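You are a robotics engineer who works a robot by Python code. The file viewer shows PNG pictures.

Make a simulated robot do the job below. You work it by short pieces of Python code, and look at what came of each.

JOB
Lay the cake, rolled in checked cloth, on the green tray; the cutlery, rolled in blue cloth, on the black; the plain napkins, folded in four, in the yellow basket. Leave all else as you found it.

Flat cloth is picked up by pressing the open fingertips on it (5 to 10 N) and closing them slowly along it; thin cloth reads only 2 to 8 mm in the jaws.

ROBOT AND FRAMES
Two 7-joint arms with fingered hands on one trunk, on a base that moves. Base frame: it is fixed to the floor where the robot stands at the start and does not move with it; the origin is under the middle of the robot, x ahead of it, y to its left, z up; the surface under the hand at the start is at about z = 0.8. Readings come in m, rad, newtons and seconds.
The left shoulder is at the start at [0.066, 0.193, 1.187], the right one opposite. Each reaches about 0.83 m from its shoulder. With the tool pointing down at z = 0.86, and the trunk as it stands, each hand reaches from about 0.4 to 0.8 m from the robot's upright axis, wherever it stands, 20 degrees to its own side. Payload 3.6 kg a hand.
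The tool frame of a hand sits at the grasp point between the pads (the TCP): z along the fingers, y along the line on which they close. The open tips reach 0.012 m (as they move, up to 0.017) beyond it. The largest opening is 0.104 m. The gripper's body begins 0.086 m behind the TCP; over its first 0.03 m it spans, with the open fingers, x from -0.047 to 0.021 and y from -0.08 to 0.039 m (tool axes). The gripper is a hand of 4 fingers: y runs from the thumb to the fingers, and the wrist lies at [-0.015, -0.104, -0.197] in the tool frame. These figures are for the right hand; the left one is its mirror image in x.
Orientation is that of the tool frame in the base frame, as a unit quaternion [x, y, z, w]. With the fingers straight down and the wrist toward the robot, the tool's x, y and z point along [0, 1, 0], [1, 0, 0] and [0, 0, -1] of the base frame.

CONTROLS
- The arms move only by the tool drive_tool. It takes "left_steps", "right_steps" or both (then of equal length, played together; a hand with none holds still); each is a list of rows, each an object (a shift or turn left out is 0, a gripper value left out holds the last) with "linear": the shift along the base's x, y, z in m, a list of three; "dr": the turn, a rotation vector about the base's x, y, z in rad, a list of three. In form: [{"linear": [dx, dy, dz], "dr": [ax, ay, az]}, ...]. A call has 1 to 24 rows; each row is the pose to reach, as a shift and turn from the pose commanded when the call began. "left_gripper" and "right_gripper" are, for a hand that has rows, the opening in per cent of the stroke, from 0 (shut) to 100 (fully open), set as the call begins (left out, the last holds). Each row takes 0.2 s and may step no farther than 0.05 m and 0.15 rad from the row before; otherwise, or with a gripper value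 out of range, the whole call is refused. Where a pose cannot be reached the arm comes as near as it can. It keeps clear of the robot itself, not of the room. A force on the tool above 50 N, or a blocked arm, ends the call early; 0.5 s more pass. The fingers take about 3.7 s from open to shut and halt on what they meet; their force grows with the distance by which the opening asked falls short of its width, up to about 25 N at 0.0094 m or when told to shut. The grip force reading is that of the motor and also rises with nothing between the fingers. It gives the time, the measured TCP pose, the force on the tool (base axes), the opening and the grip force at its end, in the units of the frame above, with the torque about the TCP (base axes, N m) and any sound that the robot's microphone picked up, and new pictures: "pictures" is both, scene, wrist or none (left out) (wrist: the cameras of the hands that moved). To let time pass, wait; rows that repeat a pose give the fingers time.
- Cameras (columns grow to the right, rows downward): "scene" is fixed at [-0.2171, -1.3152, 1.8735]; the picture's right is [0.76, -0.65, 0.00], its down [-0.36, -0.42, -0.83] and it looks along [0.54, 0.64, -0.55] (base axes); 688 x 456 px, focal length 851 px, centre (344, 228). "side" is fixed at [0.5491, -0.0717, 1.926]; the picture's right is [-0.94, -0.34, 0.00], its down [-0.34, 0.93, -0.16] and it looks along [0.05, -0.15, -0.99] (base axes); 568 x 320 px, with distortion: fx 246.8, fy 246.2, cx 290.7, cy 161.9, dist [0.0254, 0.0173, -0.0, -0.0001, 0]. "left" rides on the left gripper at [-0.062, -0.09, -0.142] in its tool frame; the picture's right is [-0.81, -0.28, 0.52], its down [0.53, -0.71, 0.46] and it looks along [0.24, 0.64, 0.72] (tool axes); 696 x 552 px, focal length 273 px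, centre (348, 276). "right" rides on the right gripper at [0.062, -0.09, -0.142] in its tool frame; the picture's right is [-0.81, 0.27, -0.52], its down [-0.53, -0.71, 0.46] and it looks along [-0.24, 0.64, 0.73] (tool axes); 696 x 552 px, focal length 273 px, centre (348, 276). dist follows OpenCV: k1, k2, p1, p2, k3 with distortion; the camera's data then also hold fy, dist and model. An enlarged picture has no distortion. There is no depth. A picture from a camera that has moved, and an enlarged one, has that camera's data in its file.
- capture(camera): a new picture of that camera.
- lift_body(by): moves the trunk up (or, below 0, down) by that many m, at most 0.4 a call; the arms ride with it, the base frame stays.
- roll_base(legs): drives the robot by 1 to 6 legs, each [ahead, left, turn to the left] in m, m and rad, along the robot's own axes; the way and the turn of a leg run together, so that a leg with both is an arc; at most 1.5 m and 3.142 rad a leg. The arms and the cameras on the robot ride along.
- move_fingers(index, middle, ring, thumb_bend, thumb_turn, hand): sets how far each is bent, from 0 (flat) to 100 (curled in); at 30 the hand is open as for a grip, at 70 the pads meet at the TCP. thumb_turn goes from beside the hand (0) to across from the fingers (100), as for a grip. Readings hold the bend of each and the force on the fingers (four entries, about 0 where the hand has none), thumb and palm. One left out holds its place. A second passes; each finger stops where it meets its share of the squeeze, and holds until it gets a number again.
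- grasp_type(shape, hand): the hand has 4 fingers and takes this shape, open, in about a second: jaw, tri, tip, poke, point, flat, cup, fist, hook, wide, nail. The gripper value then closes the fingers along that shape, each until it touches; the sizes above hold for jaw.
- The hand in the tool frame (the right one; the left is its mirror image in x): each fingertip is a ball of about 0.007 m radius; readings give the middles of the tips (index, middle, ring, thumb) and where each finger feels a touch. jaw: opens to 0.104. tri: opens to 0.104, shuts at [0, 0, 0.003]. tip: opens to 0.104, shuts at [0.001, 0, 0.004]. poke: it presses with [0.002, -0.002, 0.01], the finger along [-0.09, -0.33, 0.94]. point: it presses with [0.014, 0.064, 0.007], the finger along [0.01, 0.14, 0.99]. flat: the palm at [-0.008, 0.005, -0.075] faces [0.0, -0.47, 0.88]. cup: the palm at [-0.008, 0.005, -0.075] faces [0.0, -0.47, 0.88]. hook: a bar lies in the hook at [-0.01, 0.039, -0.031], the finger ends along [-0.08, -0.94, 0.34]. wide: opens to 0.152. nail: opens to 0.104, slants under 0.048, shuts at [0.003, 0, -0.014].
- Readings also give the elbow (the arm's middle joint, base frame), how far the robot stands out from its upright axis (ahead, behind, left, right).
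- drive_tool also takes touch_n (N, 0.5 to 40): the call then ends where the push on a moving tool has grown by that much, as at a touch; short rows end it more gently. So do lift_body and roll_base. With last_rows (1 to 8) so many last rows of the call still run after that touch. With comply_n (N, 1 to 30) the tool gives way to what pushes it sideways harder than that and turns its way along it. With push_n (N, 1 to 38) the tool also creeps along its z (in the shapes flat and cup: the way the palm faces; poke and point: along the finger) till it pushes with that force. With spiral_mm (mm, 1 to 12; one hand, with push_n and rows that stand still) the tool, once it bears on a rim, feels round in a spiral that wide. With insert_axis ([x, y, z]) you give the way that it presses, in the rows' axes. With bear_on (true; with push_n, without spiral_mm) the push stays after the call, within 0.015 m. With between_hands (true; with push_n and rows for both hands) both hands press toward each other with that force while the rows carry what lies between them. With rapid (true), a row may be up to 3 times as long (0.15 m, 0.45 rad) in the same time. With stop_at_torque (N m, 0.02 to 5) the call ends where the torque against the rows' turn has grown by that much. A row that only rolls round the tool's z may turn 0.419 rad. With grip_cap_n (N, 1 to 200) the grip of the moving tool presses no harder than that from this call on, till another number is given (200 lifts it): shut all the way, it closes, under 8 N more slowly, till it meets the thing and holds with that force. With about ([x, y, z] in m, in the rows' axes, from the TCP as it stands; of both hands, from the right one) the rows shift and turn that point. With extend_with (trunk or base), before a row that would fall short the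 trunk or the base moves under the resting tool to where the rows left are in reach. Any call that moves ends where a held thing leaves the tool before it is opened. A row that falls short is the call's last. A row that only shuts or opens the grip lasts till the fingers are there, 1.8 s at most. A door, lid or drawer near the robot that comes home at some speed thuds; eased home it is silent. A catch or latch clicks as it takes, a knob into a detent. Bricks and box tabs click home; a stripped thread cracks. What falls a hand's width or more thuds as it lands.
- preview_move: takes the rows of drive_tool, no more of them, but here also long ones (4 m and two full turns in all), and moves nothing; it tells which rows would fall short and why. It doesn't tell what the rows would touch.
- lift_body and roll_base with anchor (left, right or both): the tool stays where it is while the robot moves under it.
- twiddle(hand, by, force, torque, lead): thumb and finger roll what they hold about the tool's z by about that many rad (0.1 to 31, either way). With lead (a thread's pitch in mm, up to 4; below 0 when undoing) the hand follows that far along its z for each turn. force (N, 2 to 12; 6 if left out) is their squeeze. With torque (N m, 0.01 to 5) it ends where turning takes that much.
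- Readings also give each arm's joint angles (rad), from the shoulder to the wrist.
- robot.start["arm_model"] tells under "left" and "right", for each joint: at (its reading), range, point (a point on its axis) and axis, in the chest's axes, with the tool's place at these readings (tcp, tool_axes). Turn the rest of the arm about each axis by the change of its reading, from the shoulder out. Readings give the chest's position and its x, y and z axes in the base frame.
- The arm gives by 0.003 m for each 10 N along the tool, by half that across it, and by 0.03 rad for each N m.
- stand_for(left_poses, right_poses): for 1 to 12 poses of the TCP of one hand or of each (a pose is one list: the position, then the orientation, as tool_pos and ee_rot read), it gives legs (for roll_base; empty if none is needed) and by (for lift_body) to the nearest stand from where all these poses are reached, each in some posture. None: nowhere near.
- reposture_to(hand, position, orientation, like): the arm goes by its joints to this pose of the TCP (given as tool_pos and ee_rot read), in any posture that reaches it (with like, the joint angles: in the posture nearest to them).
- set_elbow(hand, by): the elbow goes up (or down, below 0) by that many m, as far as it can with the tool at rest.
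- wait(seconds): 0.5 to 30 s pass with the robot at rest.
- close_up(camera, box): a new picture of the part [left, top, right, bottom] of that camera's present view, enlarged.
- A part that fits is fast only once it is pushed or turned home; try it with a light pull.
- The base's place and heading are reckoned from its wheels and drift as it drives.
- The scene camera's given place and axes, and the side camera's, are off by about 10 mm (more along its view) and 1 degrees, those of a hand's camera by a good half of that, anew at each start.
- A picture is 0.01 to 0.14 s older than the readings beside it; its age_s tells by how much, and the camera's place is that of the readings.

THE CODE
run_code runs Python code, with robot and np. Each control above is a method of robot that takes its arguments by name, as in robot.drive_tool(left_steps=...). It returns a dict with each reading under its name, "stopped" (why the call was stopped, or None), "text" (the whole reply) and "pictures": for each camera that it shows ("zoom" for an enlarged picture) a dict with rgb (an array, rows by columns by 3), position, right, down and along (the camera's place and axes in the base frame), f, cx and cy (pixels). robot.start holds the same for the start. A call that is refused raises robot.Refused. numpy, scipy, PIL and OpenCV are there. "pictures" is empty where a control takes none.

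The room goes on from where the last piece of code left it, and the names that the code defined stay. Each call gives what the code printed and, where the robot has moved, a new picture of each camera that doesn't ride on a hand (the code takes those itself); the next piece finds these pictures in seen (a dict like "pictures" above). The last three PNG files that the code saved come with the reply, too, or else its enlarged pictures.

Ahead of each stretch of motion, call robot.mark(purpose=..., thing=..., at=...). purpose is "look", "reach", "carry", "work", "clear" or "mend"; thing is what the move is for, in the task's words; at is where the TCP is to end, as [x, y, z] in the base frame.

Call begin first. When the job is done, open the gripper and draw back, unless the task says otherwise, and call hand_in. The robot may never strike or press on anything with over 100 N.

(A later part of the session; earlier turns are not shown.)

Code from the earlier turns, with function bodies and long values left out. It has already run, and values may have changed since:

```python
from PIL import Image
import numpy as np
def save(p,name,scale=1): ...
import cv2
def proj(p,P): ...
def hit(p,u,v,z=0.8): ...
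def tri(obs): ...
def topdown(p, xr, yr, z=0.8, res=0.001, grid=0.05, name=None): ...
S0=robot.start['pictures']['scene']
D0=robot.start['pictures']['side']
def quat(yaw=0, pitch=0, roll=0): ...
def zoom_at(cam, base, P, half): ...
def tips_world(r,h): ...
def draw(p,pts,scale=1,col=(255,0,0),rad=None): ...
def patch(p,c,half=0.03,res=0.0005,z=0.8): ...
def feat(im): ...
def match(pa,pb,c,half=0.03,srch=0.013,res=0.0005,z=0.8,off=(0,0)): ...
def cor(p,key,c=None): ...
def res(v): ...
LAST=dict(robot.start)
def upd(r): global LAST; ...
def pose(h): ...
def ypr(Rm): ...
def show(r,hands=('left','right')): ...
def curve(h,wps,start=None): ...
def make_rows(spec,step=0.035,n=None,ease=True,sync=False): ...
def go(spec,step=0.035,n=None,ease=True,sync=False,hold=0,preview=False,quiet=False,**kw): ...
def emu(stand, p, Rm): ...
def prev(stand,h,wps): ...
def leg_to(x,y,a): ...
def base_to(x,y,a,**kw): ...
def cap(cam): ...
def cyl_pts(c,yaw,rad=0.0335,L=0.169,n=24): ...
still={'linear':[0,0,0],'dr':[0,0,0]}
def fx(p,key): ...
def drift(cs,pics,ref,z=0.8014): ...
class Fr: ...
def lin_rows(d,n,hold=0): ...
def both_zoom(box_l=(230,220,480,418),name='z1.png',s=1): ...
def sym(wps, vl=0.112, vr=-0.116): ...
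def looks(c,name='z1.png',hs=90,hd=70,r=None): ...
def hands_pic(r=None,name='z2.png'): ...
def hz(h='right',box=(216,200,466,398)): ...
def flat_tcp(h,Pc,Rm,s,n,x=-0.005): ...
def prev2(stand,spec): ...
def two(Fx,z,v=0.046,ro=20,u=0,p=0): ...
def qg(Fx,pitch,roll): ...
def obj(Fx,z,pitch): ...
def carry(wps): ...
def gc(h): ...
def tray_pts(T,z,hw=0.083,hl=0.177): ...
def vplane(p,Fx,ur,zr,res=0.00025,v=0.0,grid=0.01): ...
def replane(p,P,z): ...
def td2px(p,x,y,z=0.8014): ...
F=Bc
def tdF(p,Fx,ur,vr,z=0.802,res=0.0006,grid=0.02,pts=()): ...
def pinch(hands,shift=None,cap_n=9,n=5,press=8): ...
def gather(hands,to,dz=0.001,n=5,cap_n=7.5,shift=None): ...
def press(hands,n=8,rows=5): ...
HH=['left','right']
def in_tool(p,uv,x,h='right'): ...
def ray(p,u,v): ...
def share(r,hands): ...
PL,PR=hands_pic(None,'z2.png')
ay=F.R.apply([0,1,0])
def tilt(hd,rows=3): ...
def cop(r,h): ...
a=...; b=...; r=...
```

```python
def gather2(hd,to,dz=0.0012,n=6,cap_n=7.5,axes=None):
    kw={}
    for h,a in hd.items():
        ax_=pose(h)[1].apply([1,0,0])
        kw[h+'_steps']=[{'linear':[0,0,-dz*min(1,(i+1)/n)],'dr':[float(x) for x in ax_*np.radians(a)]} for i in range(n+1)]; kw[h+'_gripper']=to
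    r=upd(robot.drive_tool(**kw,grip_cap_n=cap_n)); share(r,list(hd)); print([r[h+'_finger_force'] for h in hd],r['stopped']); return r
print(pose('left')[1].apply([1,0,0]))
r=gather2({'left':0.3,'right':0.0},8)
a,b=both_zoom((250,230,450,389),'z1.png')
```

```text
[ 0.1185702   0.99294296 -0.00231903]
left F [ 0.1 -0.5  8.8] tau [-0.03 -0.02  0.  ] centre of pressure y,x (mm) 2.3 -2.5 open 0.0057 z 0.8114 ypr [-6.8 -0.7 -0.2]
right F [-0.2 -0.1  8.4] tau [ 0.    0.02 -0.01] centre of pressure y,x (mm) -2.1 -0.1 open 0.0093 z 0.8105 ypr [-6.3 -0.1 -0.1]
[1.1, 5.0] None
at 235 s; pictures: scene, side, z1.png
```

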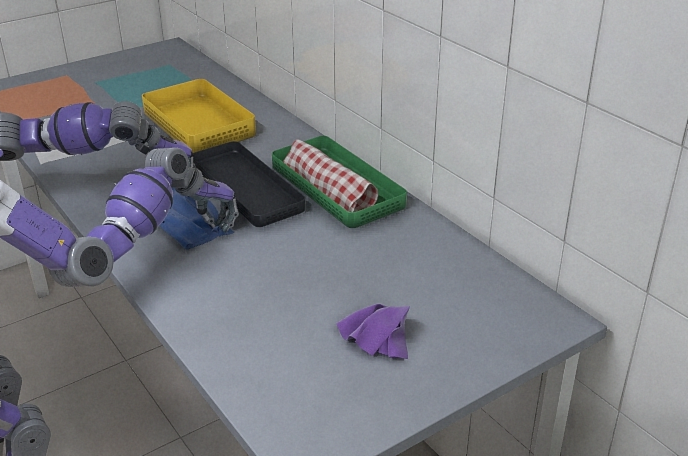

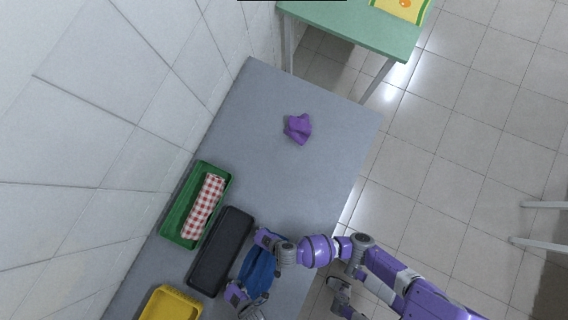

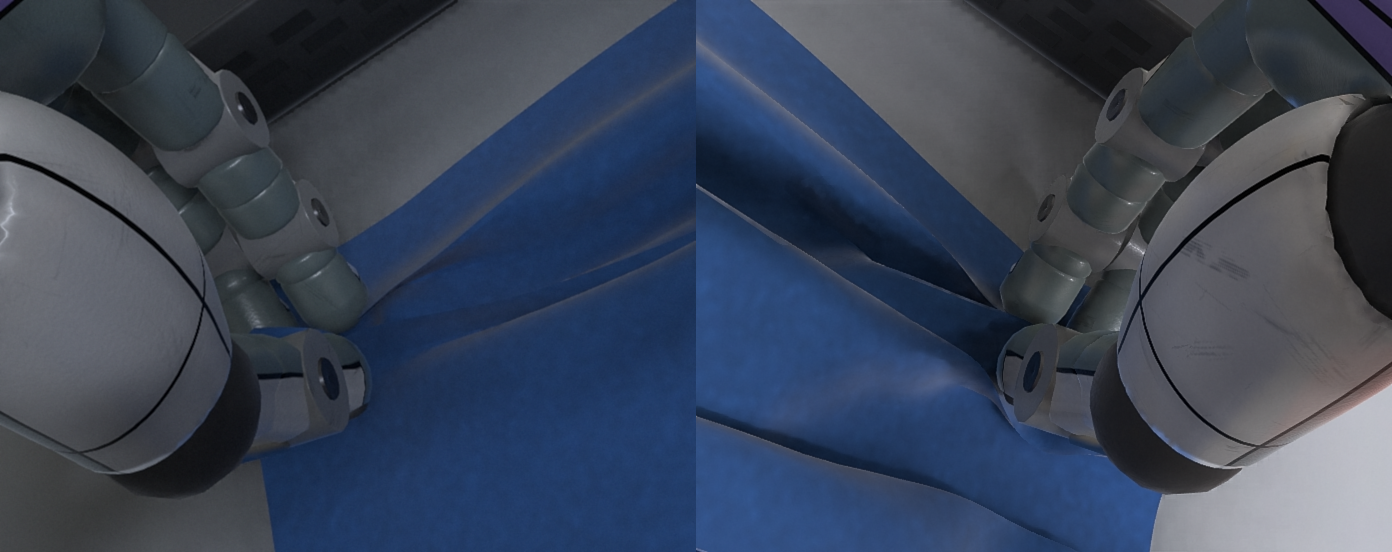

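```python
r=upd(robot.drive_tool(left_steps=[still]*2,right_steps=[still]*2,left_gripper=0,right_gripper=0,grip_cap_n=7)); show(r)
robot.mark(purpose='work',thing='fold the far edge of the blue cloth over the cutlery',at=F(-0.02,0.107,0.83).tolist())
r=go({'left':[(F(0.098,0.107,0.838),F.q(0,-3,0))],'right':[(F(0.091,-0.104,0.838),F.q(0,-3,0))]},n=4,pictures='wrist')
PL,PR=hands_pic(r,'z2.png')
a,b=both_zoom((250,230,450,389),'z3.png')
zs,zd=looks(F(0.06,-0.1,0.81),'z1.png',hs=60,hd=55)
```

```text
t 236.3 stopped: None base [0.013, 0.267, -0.08]
  left pos [0.6351, 0.3112, 0.8115] ypr [-6.8 -0.8 -0.3] F [-0.1, -0.1, 9.2] open 0.0033 grip 7.1 [1.5, 0.0, 0.0, 0.1, 1.6, 0.1] elbow [0.31, 0.522, 0.971]
  right pos [0.603, 0.1026, 0.8109] ypr [-6.3 -0.2  0. ] F [0.5, -0.7, 8.8] open 0.0072 grip 7.0 [0.1, 0.0, 0.0, 0.0, 0.0, 0.0] elbow [0.238, -0.006, 0.936]
  > left joints allow a turn about the tool's z of: [1.571, -1.571]
  > right joints allow a turn about the tool's z of: [1.745, -1.745]
  > stops so far: 1
t 237.7 stopped: None base [0.0129, 0.267, -0.08]
  left pos [0.6324, 0.3128, 0.8322] ypr [-6.3 -2.   0.4] F [-0.2, -0.4, -0.6] open 0.0018 grip 6.8 [0.0, 0.0, 0.0, 0.1, 0.0, 0.0] elbow [0.31, 0.527, 0.973]
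  right pos [0.6016, 0.1023, 0.8325] ypr [-6.3 -2.2 -0.1] F [0.0, 0.0, 0.0] open 0.0027 grip 7.3 [0.0, 0.0, 0.0, 0.1, 0.0, 0.0] elbow [0.236, -0.01, 0.936]
  > left joints allow a turn about the tool's z of: [1.745, -1.745]
  > right joints allow a turn about the tool's z of: [1.92, -1.92]
  > stops so far: 1
at 238 s; pictures: scene, side, z2.png, z3.png, z1.png
```

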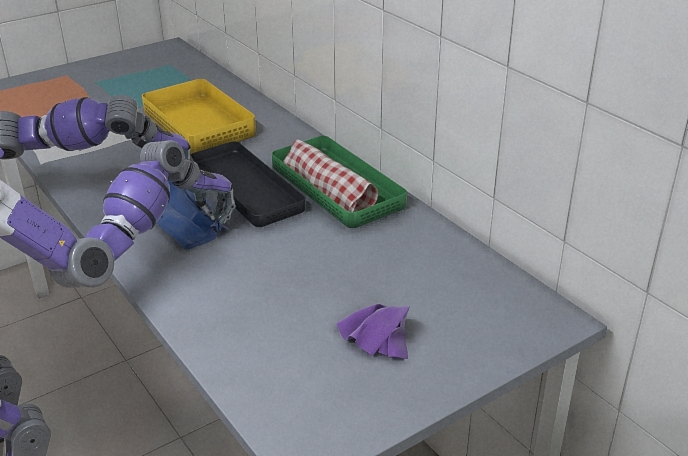

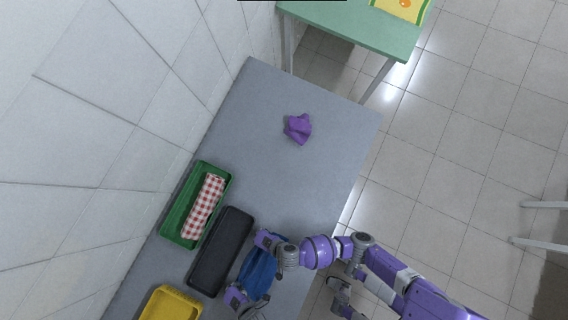

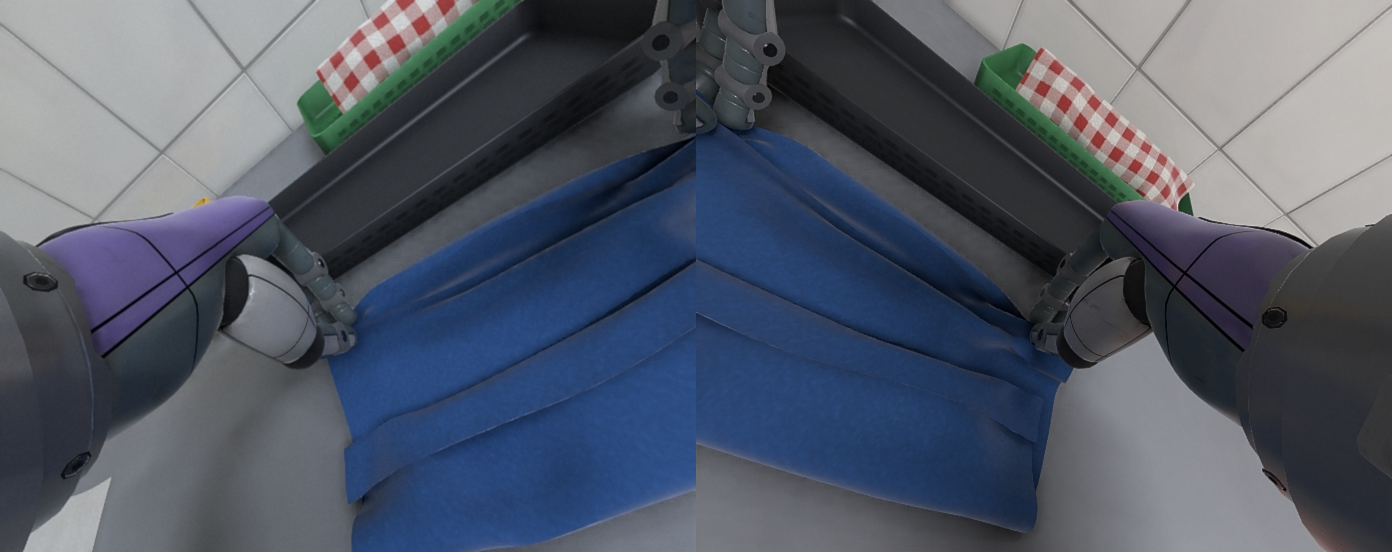

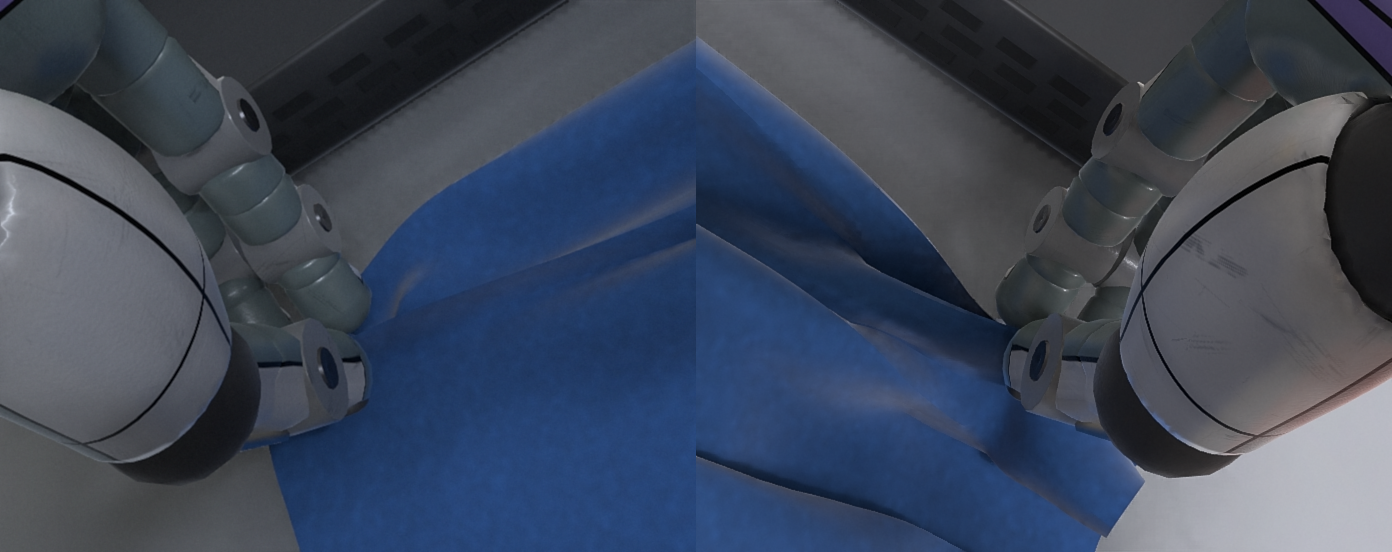

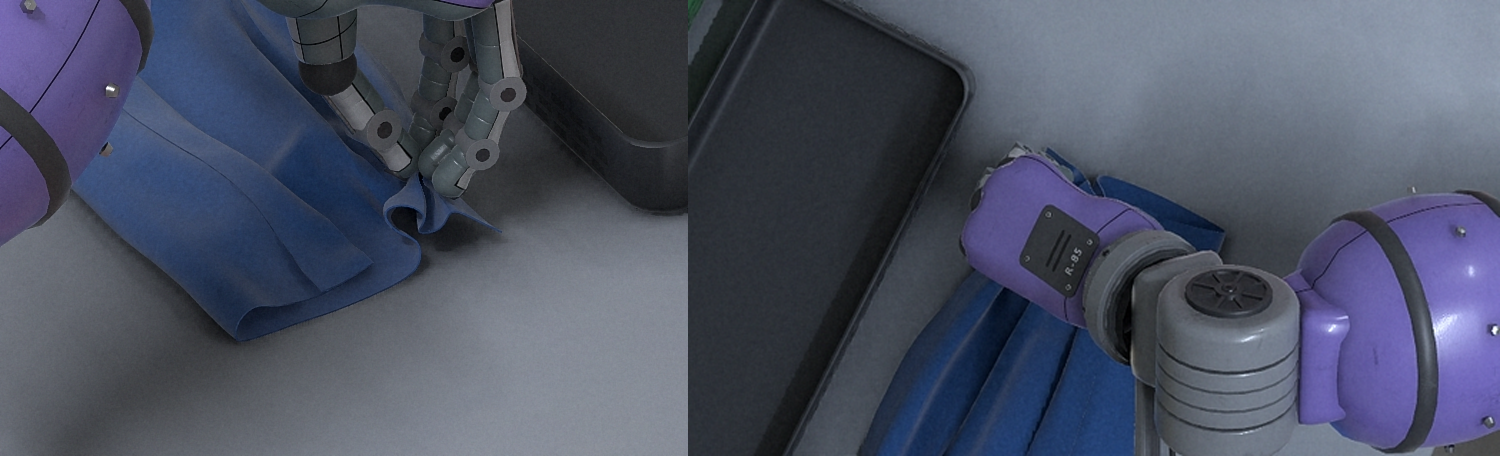

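```python
show(LAST)
r=go({'left':[(F(0.085,0.109,0.856),F.q(0,-6,0)),(F(0.055,0.111,0.874),F.q(0,-10,0))],'right':[(F(0.083,-0.107,0.856),F.q(0,-6,0)),(F(0.058,-0.109,0.874),F.q(0,-10,0))]},n=5,pictures='wrist')
PL,PR=hands_pic(r,'z2.png')
zs,zd=looks(F(0.05,-0.09,0.83),'z1.png',hs=60,hd=55)
```

```text
t 237.7 stopped: None base [0.0129, 0.267, -0.08]
  left pos [0.6324, 0.3128, 0.8322] ypr [-6.3 -2.   0.4] F [-0.2, -0.4, -0.6] open 0.0018 grip 6.8 [0.0, 0.0, 0.0, 0.1, 0.0, 0.0] elbow [0.31, 0.527, 0.973]
  right pos [0.6016, 0.1023, 0.8325] ypr [-6.3 -2.2 -0.1] F [0.0, 0.0, 0.0] open 0.0027 grip 7.3 [0.0, 0.0, 0.0, 0.1, 0.0, 0.0] elbow [0.236, -0.01, 0.936]
  > left joints allow a turn about the tool's z of: [1.745, -1.745]
  > right joints allow a turn about the tool's z of: [1.92, -1.92]
  > stops so far: 1
t 239.8 stopped: None base [0.013, 0.267, -0.08]
  left pos [0.5907, 0.3197, 0.8738] ypr [ -6.3 -10.4   0.1] F [0.2, -0.7, -0.4] open 0.0018 grip 7.1 [0.0, 0.0, 0.0, 0.0, 0.1, 0.0] elbow [0.279, 0.562, 0.96]
  right pos [0.569, 0.1014, 0.8738] ypr [ -6.3 -10.1  -0.1] F [0.3, 0.1, -0.1] open 0.0012 grip 6.8 [0.1, 0.0, 0.0, 0.0, 0.1, 0.0] elbow [0.204, -0.026, 0.922]
  > left joints allow a turn about the tool's z of: [3.665, -1.571]
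  > right joints allow a turn about the tool's z of: [1.745, -3.665]
  > stops so far: 1
at 241 s; pictures: scene, side, z2.png, z1.png
```

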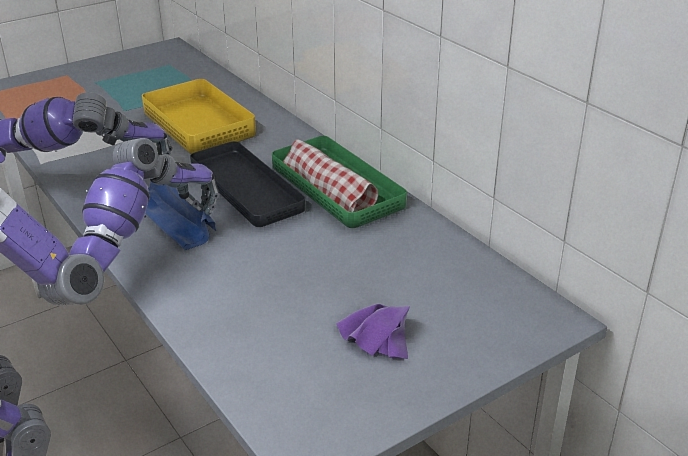

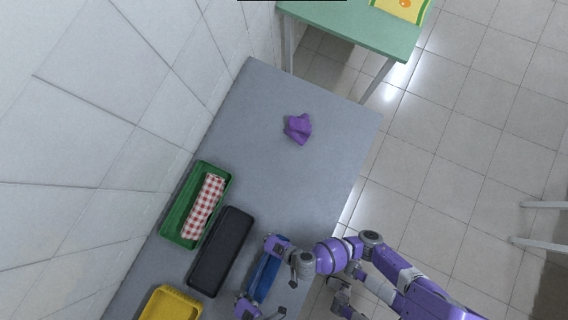

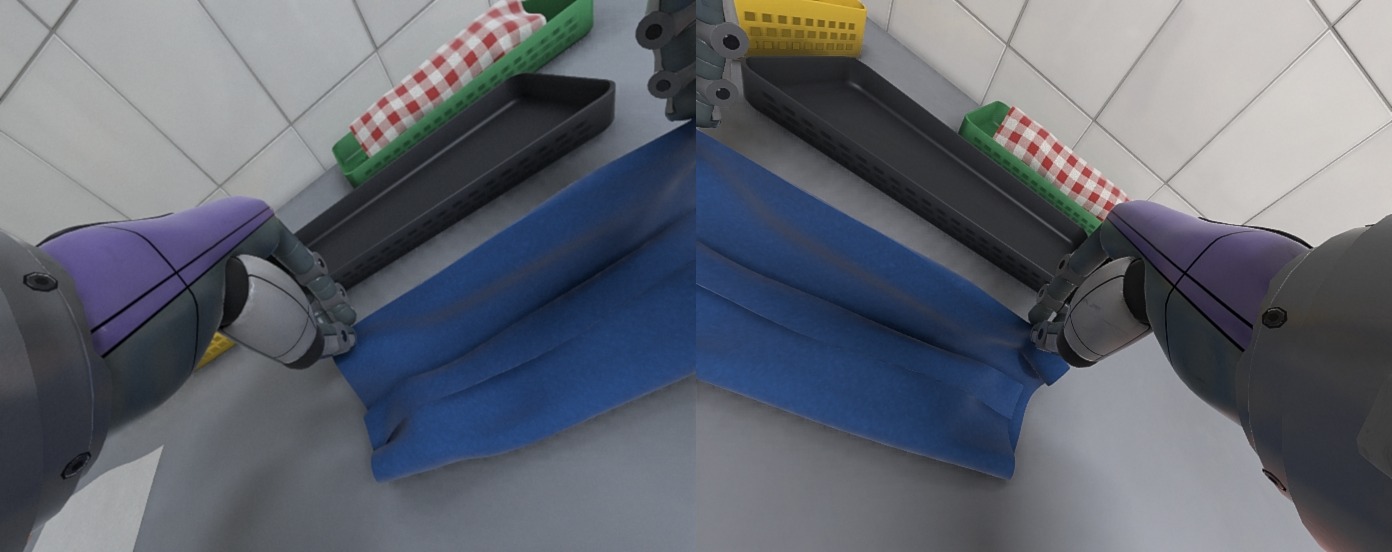

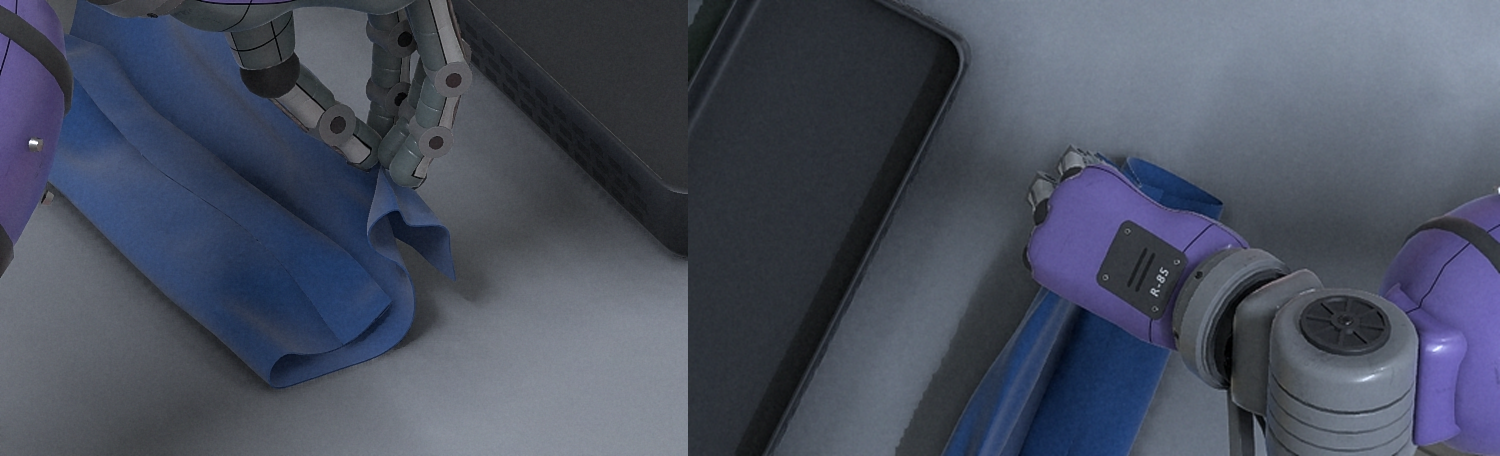

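```python
r=go({'left':[(F(0.02,0.111,0.867),F.q(0,-14,0)),(F(-0.008,0.111,0.851),F.q(0,-17,0)),(F(-0.026,0.111,0.834),F.q(0,-18,0))],
      'right':[(F(0.024,-0.109,0.867),F.q(0,-14,0)),(F(-0.003,-0.109,0.851),F.q(0,-17,0)),(F(-0.02,-0.109,0.834),F.q(0,-18,0))]},n=7,pictures='wrist')
PL,PR=hands_pic(r,'z2.png')
a=tdF(PL,F,(-0.1,0.12),(-0.18,0.18),z=0.815,res=0.0006); b=tdF(PR,F,(-0.1,0.12),(-0.18,0.18),z=0.815,res=0.0006)
Image.fromarray(np.hstack([a,b])).save('z3.png')
zs,zd=looks(F(0.01,-0.07,0.82),'z1.png',hs=60,hd=55)
```

```text
t 242.8 stopped: None base [0.013, 0.267, -0.08]
  left pos [0.5094, 0.329, 0.8347] ypr [ -6.3 -17.8   0.2] F [0.0, -0.9, -0.3] open 0.0018 grip 6.9 [0.0, 0.0, 0.0, 0.0, 0.0, 0.0] elbow [0.2, 0.601, 0.935]
  right pos [0.491, 0.1096, 0.8344] ypr [ -6.7 -18.2   0.3] F [0.6, -0.2, 0.6] open 0.0012 grip 6.8 [0.1, 0.0, 0.0, 0.0, 0.0, 0.0] elbow [0.104, -0.043, 0.896]
  > left joints allow a turn about the tool's z of: [5.061, -1.745]
  > right joints allow a turn about the tool's z of: [1.571, -5.061]
  > stops so far: 1
at 243 s; pictures: scene, side, z2.png, z3.png, z1.png
```

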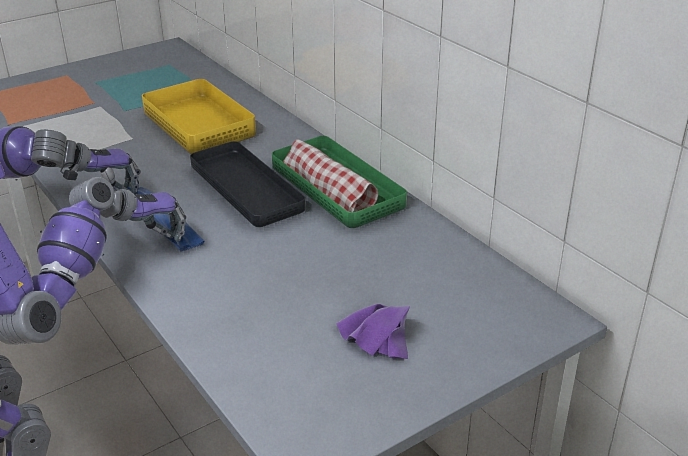

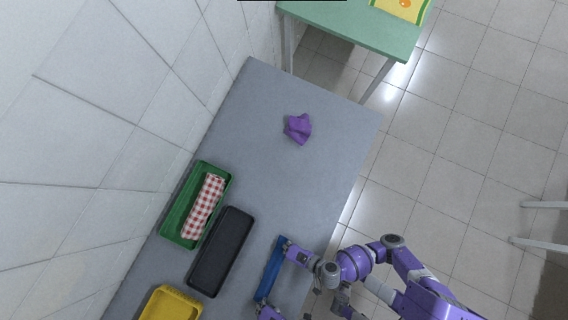

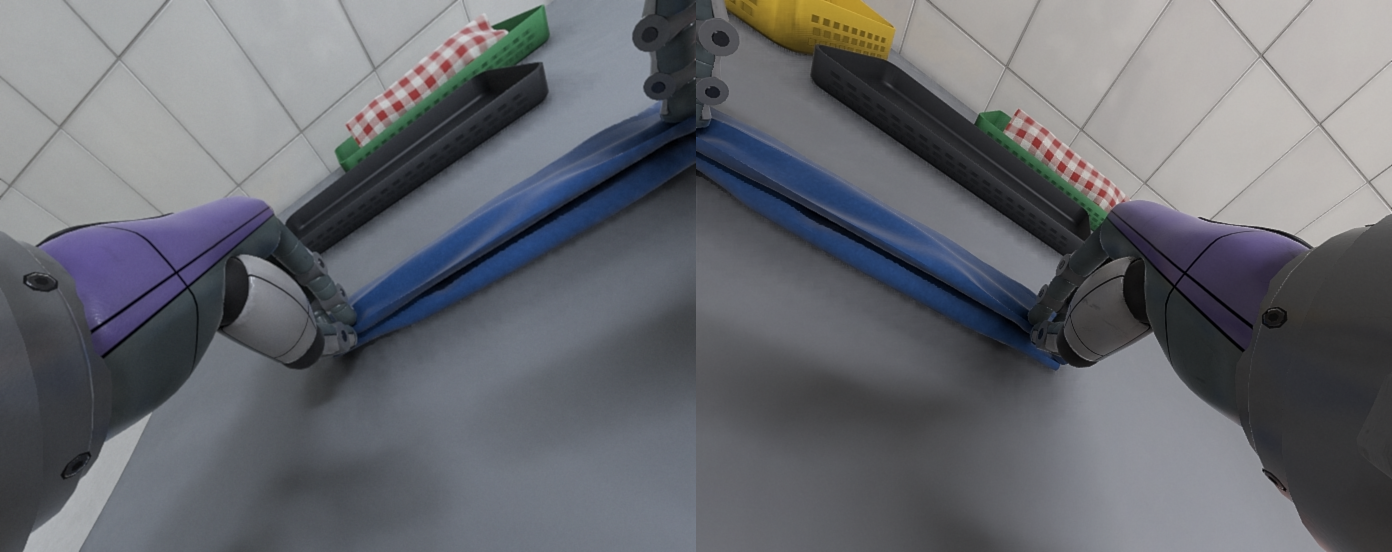

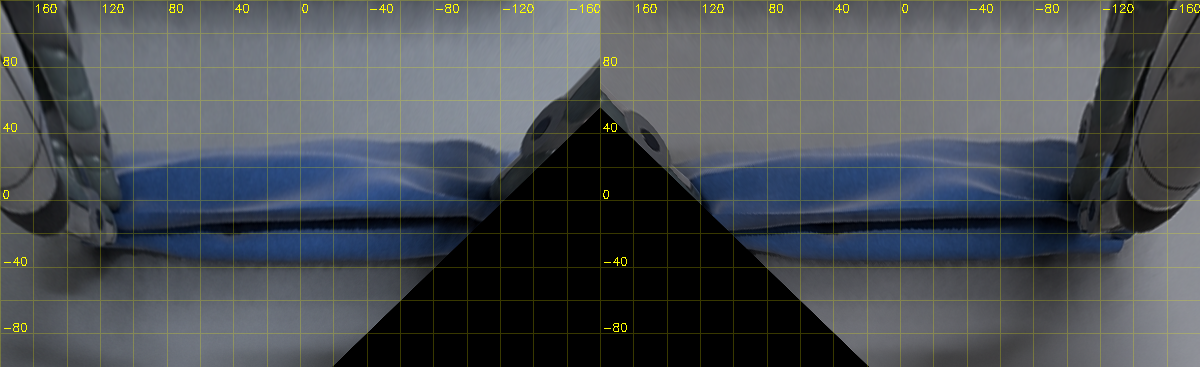

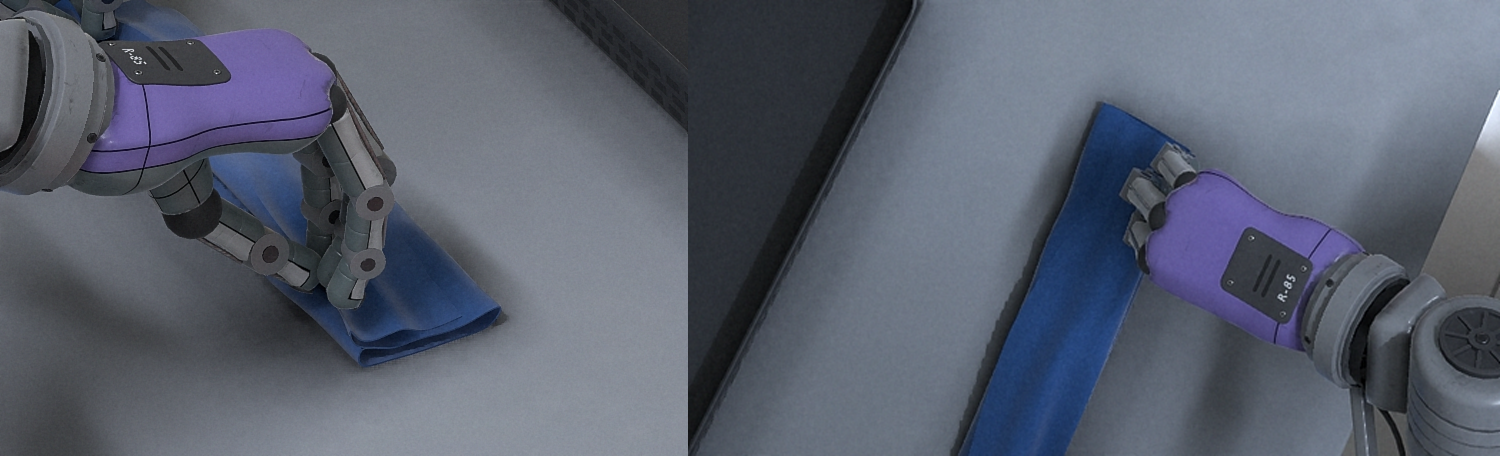

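```python
r=go({'left':[(F(-0.031,0.111,0.827),F.q(0,-16,0))],'right':[(F(-0.026,-0.109,0.826),F.q(0,-16,0))]},n=2,quiet=True)
robot.mark(purpose='reach',thing='folded-back end of the blue cloth',at=F(-0.015,0.07,0.86).tolist())
spec={'left':[(F(-0.034,0.111,0.829),F.q(0,-13,0)),(F(-0.034,0.109,0.842),F.q(-2,-8,0)),(F(-0.025,0.095,0.862),F.q(-10,0,0)),(F(-0.02,0.078,0.865),F.q(-18,4,0))],
      'right':[(F(-0.029,-0.109,0.828),F.q(0,-13,0)),(F(-0.03,-0.107,0.842),F.q(2,-8,0)),(F(-0.023,-0.095,0.862),F.q(10,0,0)),(F(-0.02,-0.078,0.865),F.q(18,4,0))]}
go(spec,n=10,preview=True)
r=go(spec,n=10,left_gripper=70,right_gripper=70,pictures='wrist')
PL,PR=hands_pic(r,'z2.png')
a=tdF(PL,F,(-0.1,0.12),(-0.18,0.18),z=0.815,res=0.0006); b=tdF(PR,F,(-0.1,0.12),(-0.18,0.18),z=0.815,res=0.0006)
Image.fromarray(np.hstack([a,b])).save('z3.png')
zs,zd=looks(F(0.0,-0.04,0.82),'z1.png',hs=70,hd=55)
```

```text
10 rows: every row is in reach
left fingertips at the last pose, as now bent (base frame): [[0.515, 0.288, 0.861], [0.522, 0.303, 0.862], [0.525, 0.321, 0.864], [0.505, 0.299, 0.864]]
right fingertips at the last pose, as now bent (base frame): [[0.499, 0.148, 0.86], [0.499, 0.132, 0.862], [0.5, 0.114, 0.865], [0.489, 0.14, 0.864]]
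t 246.4 stopped: None base [0.013, 0.267, -0.08]
  left pos [0.5123, 0.2953, 0.8654] ypr [-24.6   4.5  -0.1] F [0.1, -0.2, -0.5] open 0.072 grip 0.0 [0.1, 0.0, 0.0, 0.1, 0.0, 0.1] elbow [0.286, 0.572, 0.971]
  right pos [0.4948, 0.1407, 0.865] ypr [11.6  3.9 -0.3] F [0.2, 0.1, 0.3] open 0.072 grip 0.1 [0.0, 0.1, 0.1, 0.1, 0.0, 0.1] elbow [0.2029, -0.034, 0.924]
  > left joints allow a turn about the tool's z of: [3.491, -0.873]
  > right joints allow a turn about the tool's z of: [1.222, -3.665]
  > stops so far: 1
at 246 s; pictures: scene, side, z2.png, z3.png, z1.png
```

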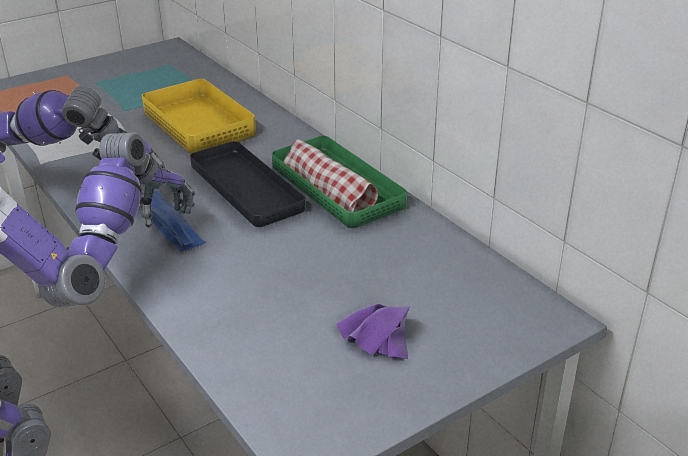

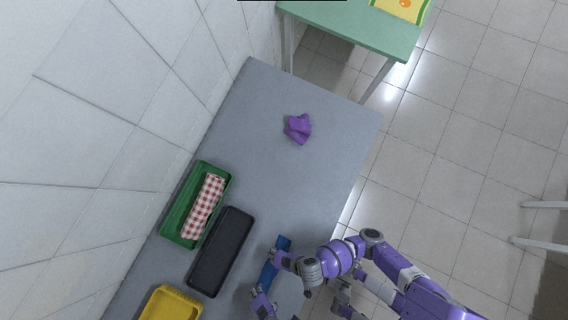

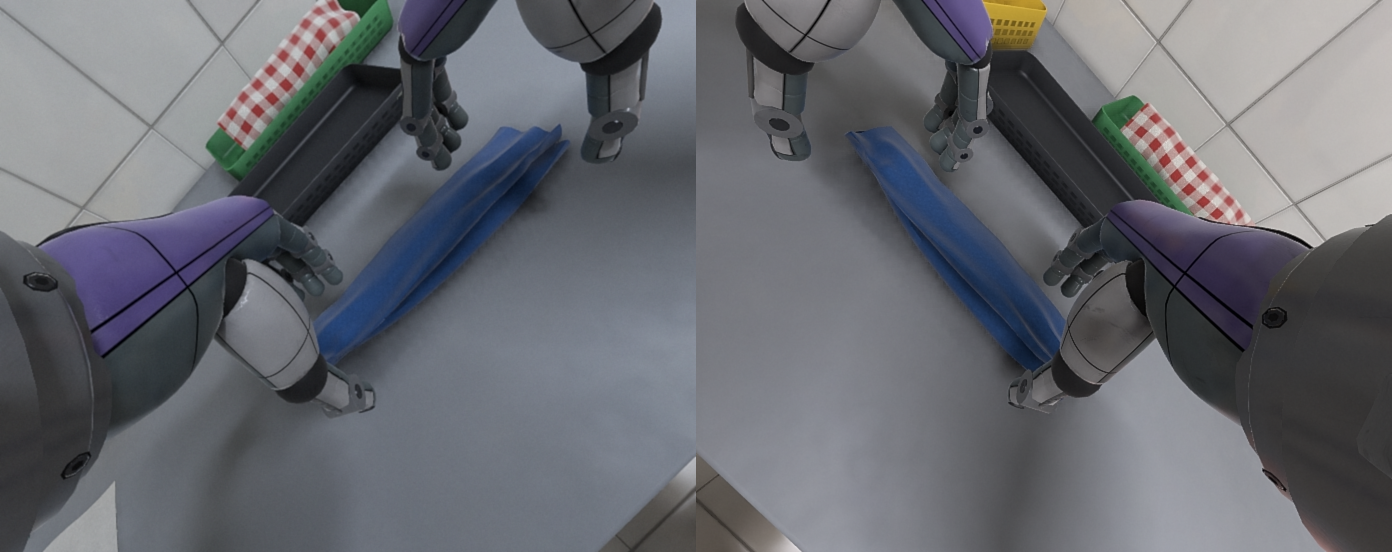

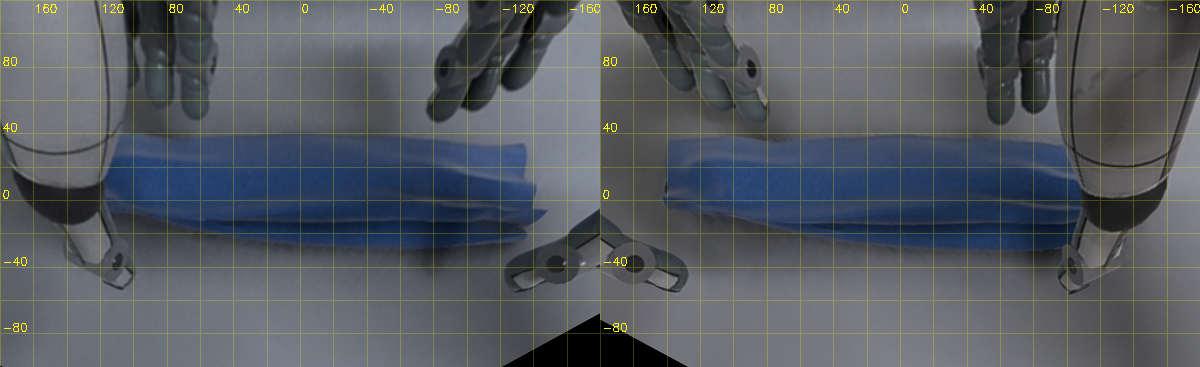

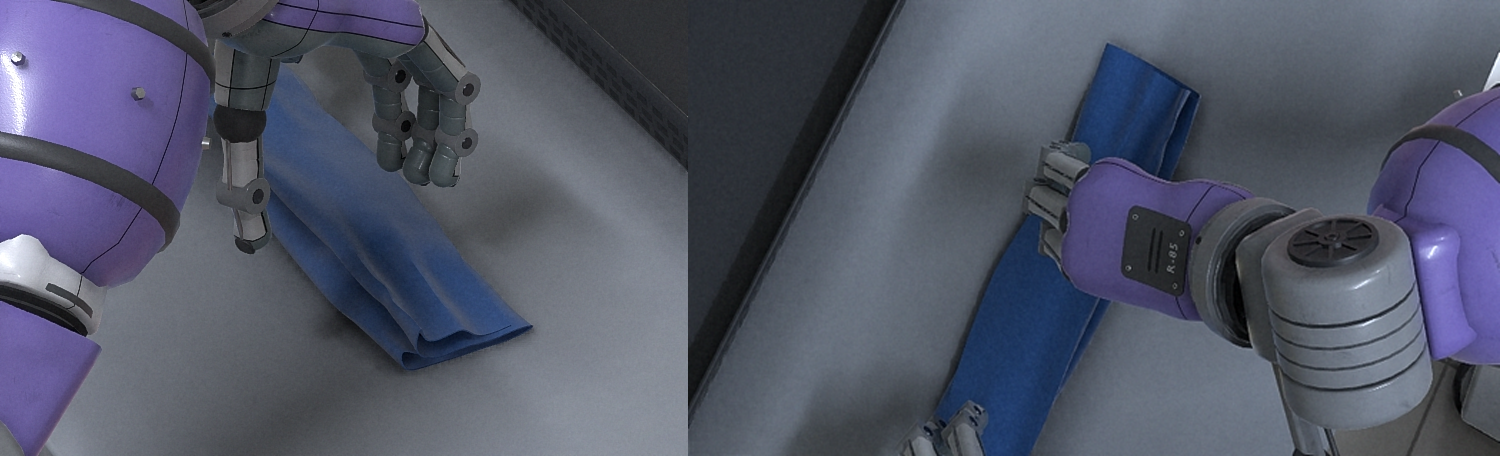

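```python
def enh(im,lo=1,hi=99.5):
    g=np.asarray(im,float); a,b=np.percentile(g,lo),np.percentile(g,hi); return np.clip((g-a)/(b-a)*255,0,255).astype(np.uint8)
a=robot.close_up(camera='left',box=[310,110,590,332])['pictures']['zoom']
b=robot.close_up(camera='right',box=[130,110,410,332])['pictures']['zoom']
Image.fromarray(np.hstack([enh(a['rgb'],0.5,97),enh(b['rgb'],0.5,97)])).save('z1.png')
za=zoom_at('scene',S0,F(0.0,-0.08,0.815),38); zb=zoom_at('side',D0,F(0.0,-0.02,0.815),42)
Image.fromarray(np.hstack([enh(za['rgb']),cv2.resize(enh(zb['rgb']),(812,456),interpolation=cv2.INTER_CUBIC)])).save('z2.png')
A_,B_=cor(a,'left'),cor(b,'right')
ims=[np.hstack([enh(tdF(A_,F,(-0.04,0.06),(-0.15,0.15),z=z,res=0.00045,grid=0.02)),enh(tdF(B_,F,(-0.04,0.06),(-0.15,0.15),z=z,res=0.00045,grid=0.02))]) for z in (0.812,0.822)]
Image.fromarray(np.vstack(ims)).save('z3.png')
```

```text
at 246 s; pictures: z1.png, z2.png, z3.png
```

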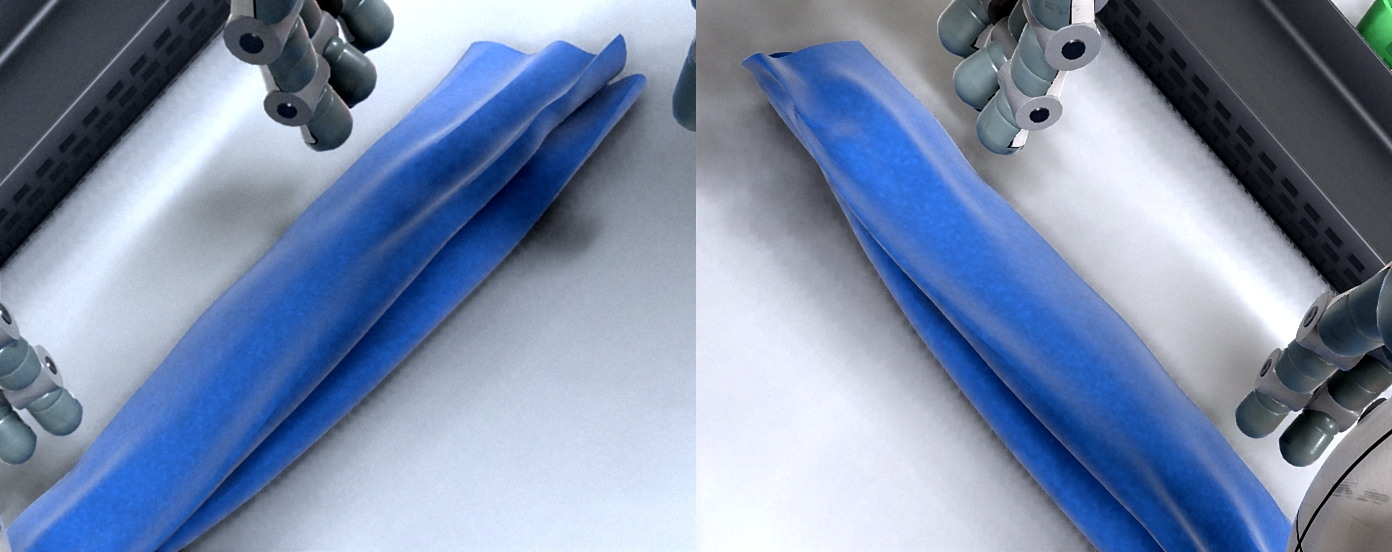

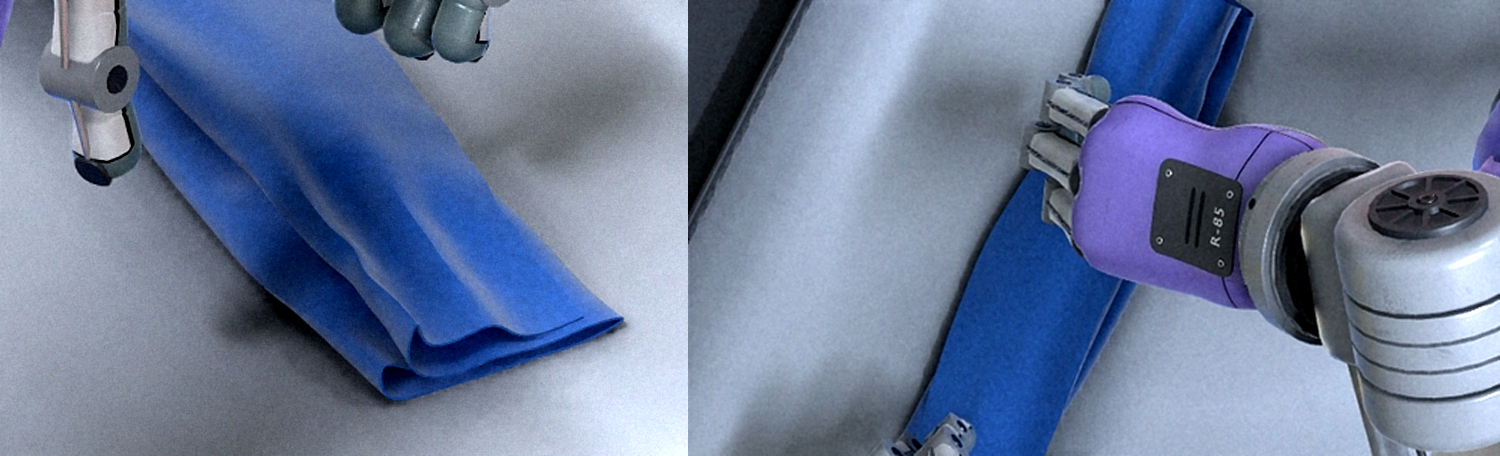

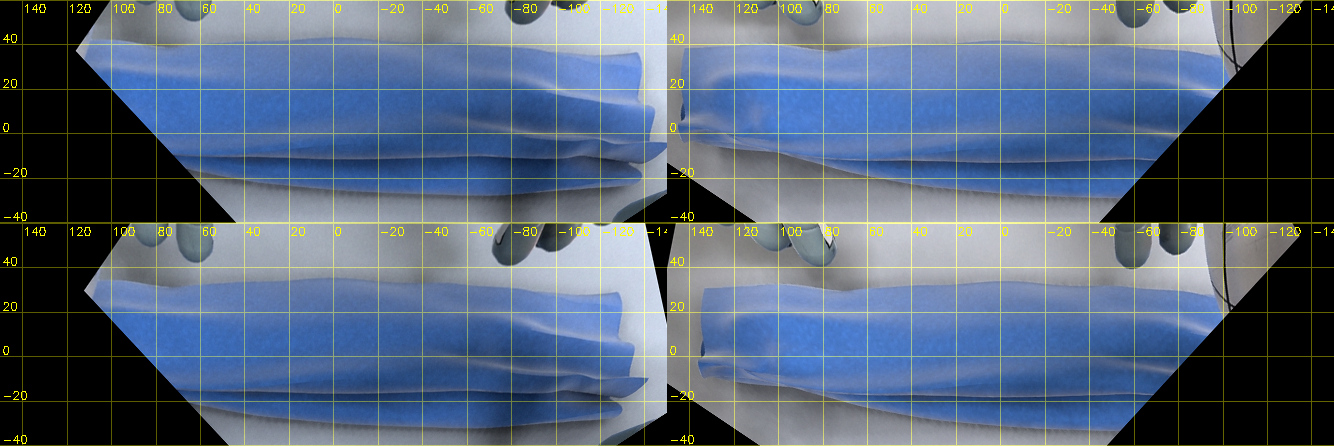

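```python
def sweep_stereo(A,B,Fx,ur,vr,zs_,res=0.0004,win=21,s1=1.2,s2=5):
    sc=[]
    for z in zs_:
        ia=tdF(A,Fx,ur,vr,z=z,res=res,grid=0).astype(np.float32).sum(2); ib=tdF(B,Fx,ur,vr,z=z,res=res,grid=0).astype(np.float32).sum(2)
        hp=lambda g:(cv2.GaussianBlur(g,(0,0),s1)-cv2.GaussianBlur(g,(0,0),s2))/(cv2.GaussianBlur(g,(0,0),s2)+10)
        ia=np.clip(hp(ia),-0.02,0.02); ib=np.clip(hp(ib),-0.02,0.02)
        bl=lambda g:cv2.blur(g,(win*2+1,win))
        sc.append(bl(ia*ib)/np.sqrt(bl(ia*ia)*bl(ib*ib)+1e-14))
    sc=np.array(sc); return np.array(zs_)[sc.argmax(0)],sc.max(0)
def avg_zoom(cam,box,n=4):
    ps=[robot.close_up(camera=cam,box=box)['pictures']['zoom'] for _ in range(n)]
    p=dict(ps[0]); p['rgb']=np.mean([np.asarray(q['rgb'],float) for q in ps],0).round(); return cor(p,cam)
A_=avg_zoom('left',[310,130,560,328]); B_=avg_zoom('right',[136,130,386,328])
ur,vr=(-0.04,0.055),(-0.09,0.09)
Hh,Sc=sweep_stereo(A_,B_,F,ur,vr,np.arange(0.798,0.84,0.0005))
np.set_printoptions(linewidth=200)
print('v:',[v for v in range(80,-81,-10)])
for u in range(45,-36,-5):
    i=int((ur[1]-u/1000)/0.0004)
    print('%4d'%u,' '.join('%3d%s'%(round((Hh[i,int((vr[1]-v/1000)/0.0004)]-0.8)*1000),'*' if Sc[i,int((vr[1]-v/1000)/0.0004)]>0.5 else ' ') for v in range(80,-81,-10)))
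```

```text
v: [80, 70, 60, 50, 40, 30, 20, 10, 0, -10, -20, -30, -40, -50, -60, -70, -80]
  45  11*  10*  13*  14*  16*  16*  16*  17*  18*  18*  17*  16*  10*  12*  12*  11*  10*
  40  17*  16*  19   20*  22*  22*  22*  23*  23*  25*  25*  23*  10   18   18*  17*  16*
  35  18*  22*  29*  26*  29*  30*  29*  29*  29*  29*  30*  30*  10   12   24*  23*  22*
  30  24*  29*  11*  32*  35*  35*  34*  34*  37*  37*  37*  36*  16   18   30*  29*  29*
  25  30*  32*  35*  35*  39*  39*  39*  39    8   25   39*  23    6   12   36*  36*  35*
  20  36*  37*  39   39*  31   32*  32   22   13   24   30*  29*  28   27*  30*  29*  39*
  15  39*  39*  25   24*  38   38*  39*  24   15   37   37*  36*  34   33*  36*  36*  39*
  10  27   25   31   34*  34*  34   -2*  -2*  -2*  -1*  39*  39   -2   39*  39*  38*  36*
   5  30   39   38*  37*  -2*  -2*   0*   5*   9*  10*  10   11    8*  39*  39*  39*  36*
   0  13   39    4*   4*   6*   9*  11*  12*  16*  16*  -2   16   14*  32   39*  39*  39*
  -5  20   28   10*  16*  18*  14*  22*  22*  26*  26*   7*  23   24*  37   36*  38   30 
 -10   0   30   20*  22*  23   23*  23*  34*  35*  -2*  23*  -2   31*  39*  38*  37    3 
 -15  14   22   29*  29*  36   37   32*  36*  34*  32*  33*   8   39   39*  30   34   12 
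 -20  10    6   34   38*  38   18   39   17   17   17*  17*  17   18   18   39   36   36 
 -25  24   19   30   29   -1*  -2*  -2   27   27*  27*  27*  27*  28   28   29   39   31 
 -30  38   31   38   38*  28*   7*   6*   4*   2*   0*   0*  -1*  -1*  37   38   39   39 
 -35  38   18    9   39   38*  19*  17*  15*  14*  12*  11*  10*  10   39   -2   18   35
at 246 s; pictures: 467_zoom.png, 468_zoom.png, 469_zoom.png
```

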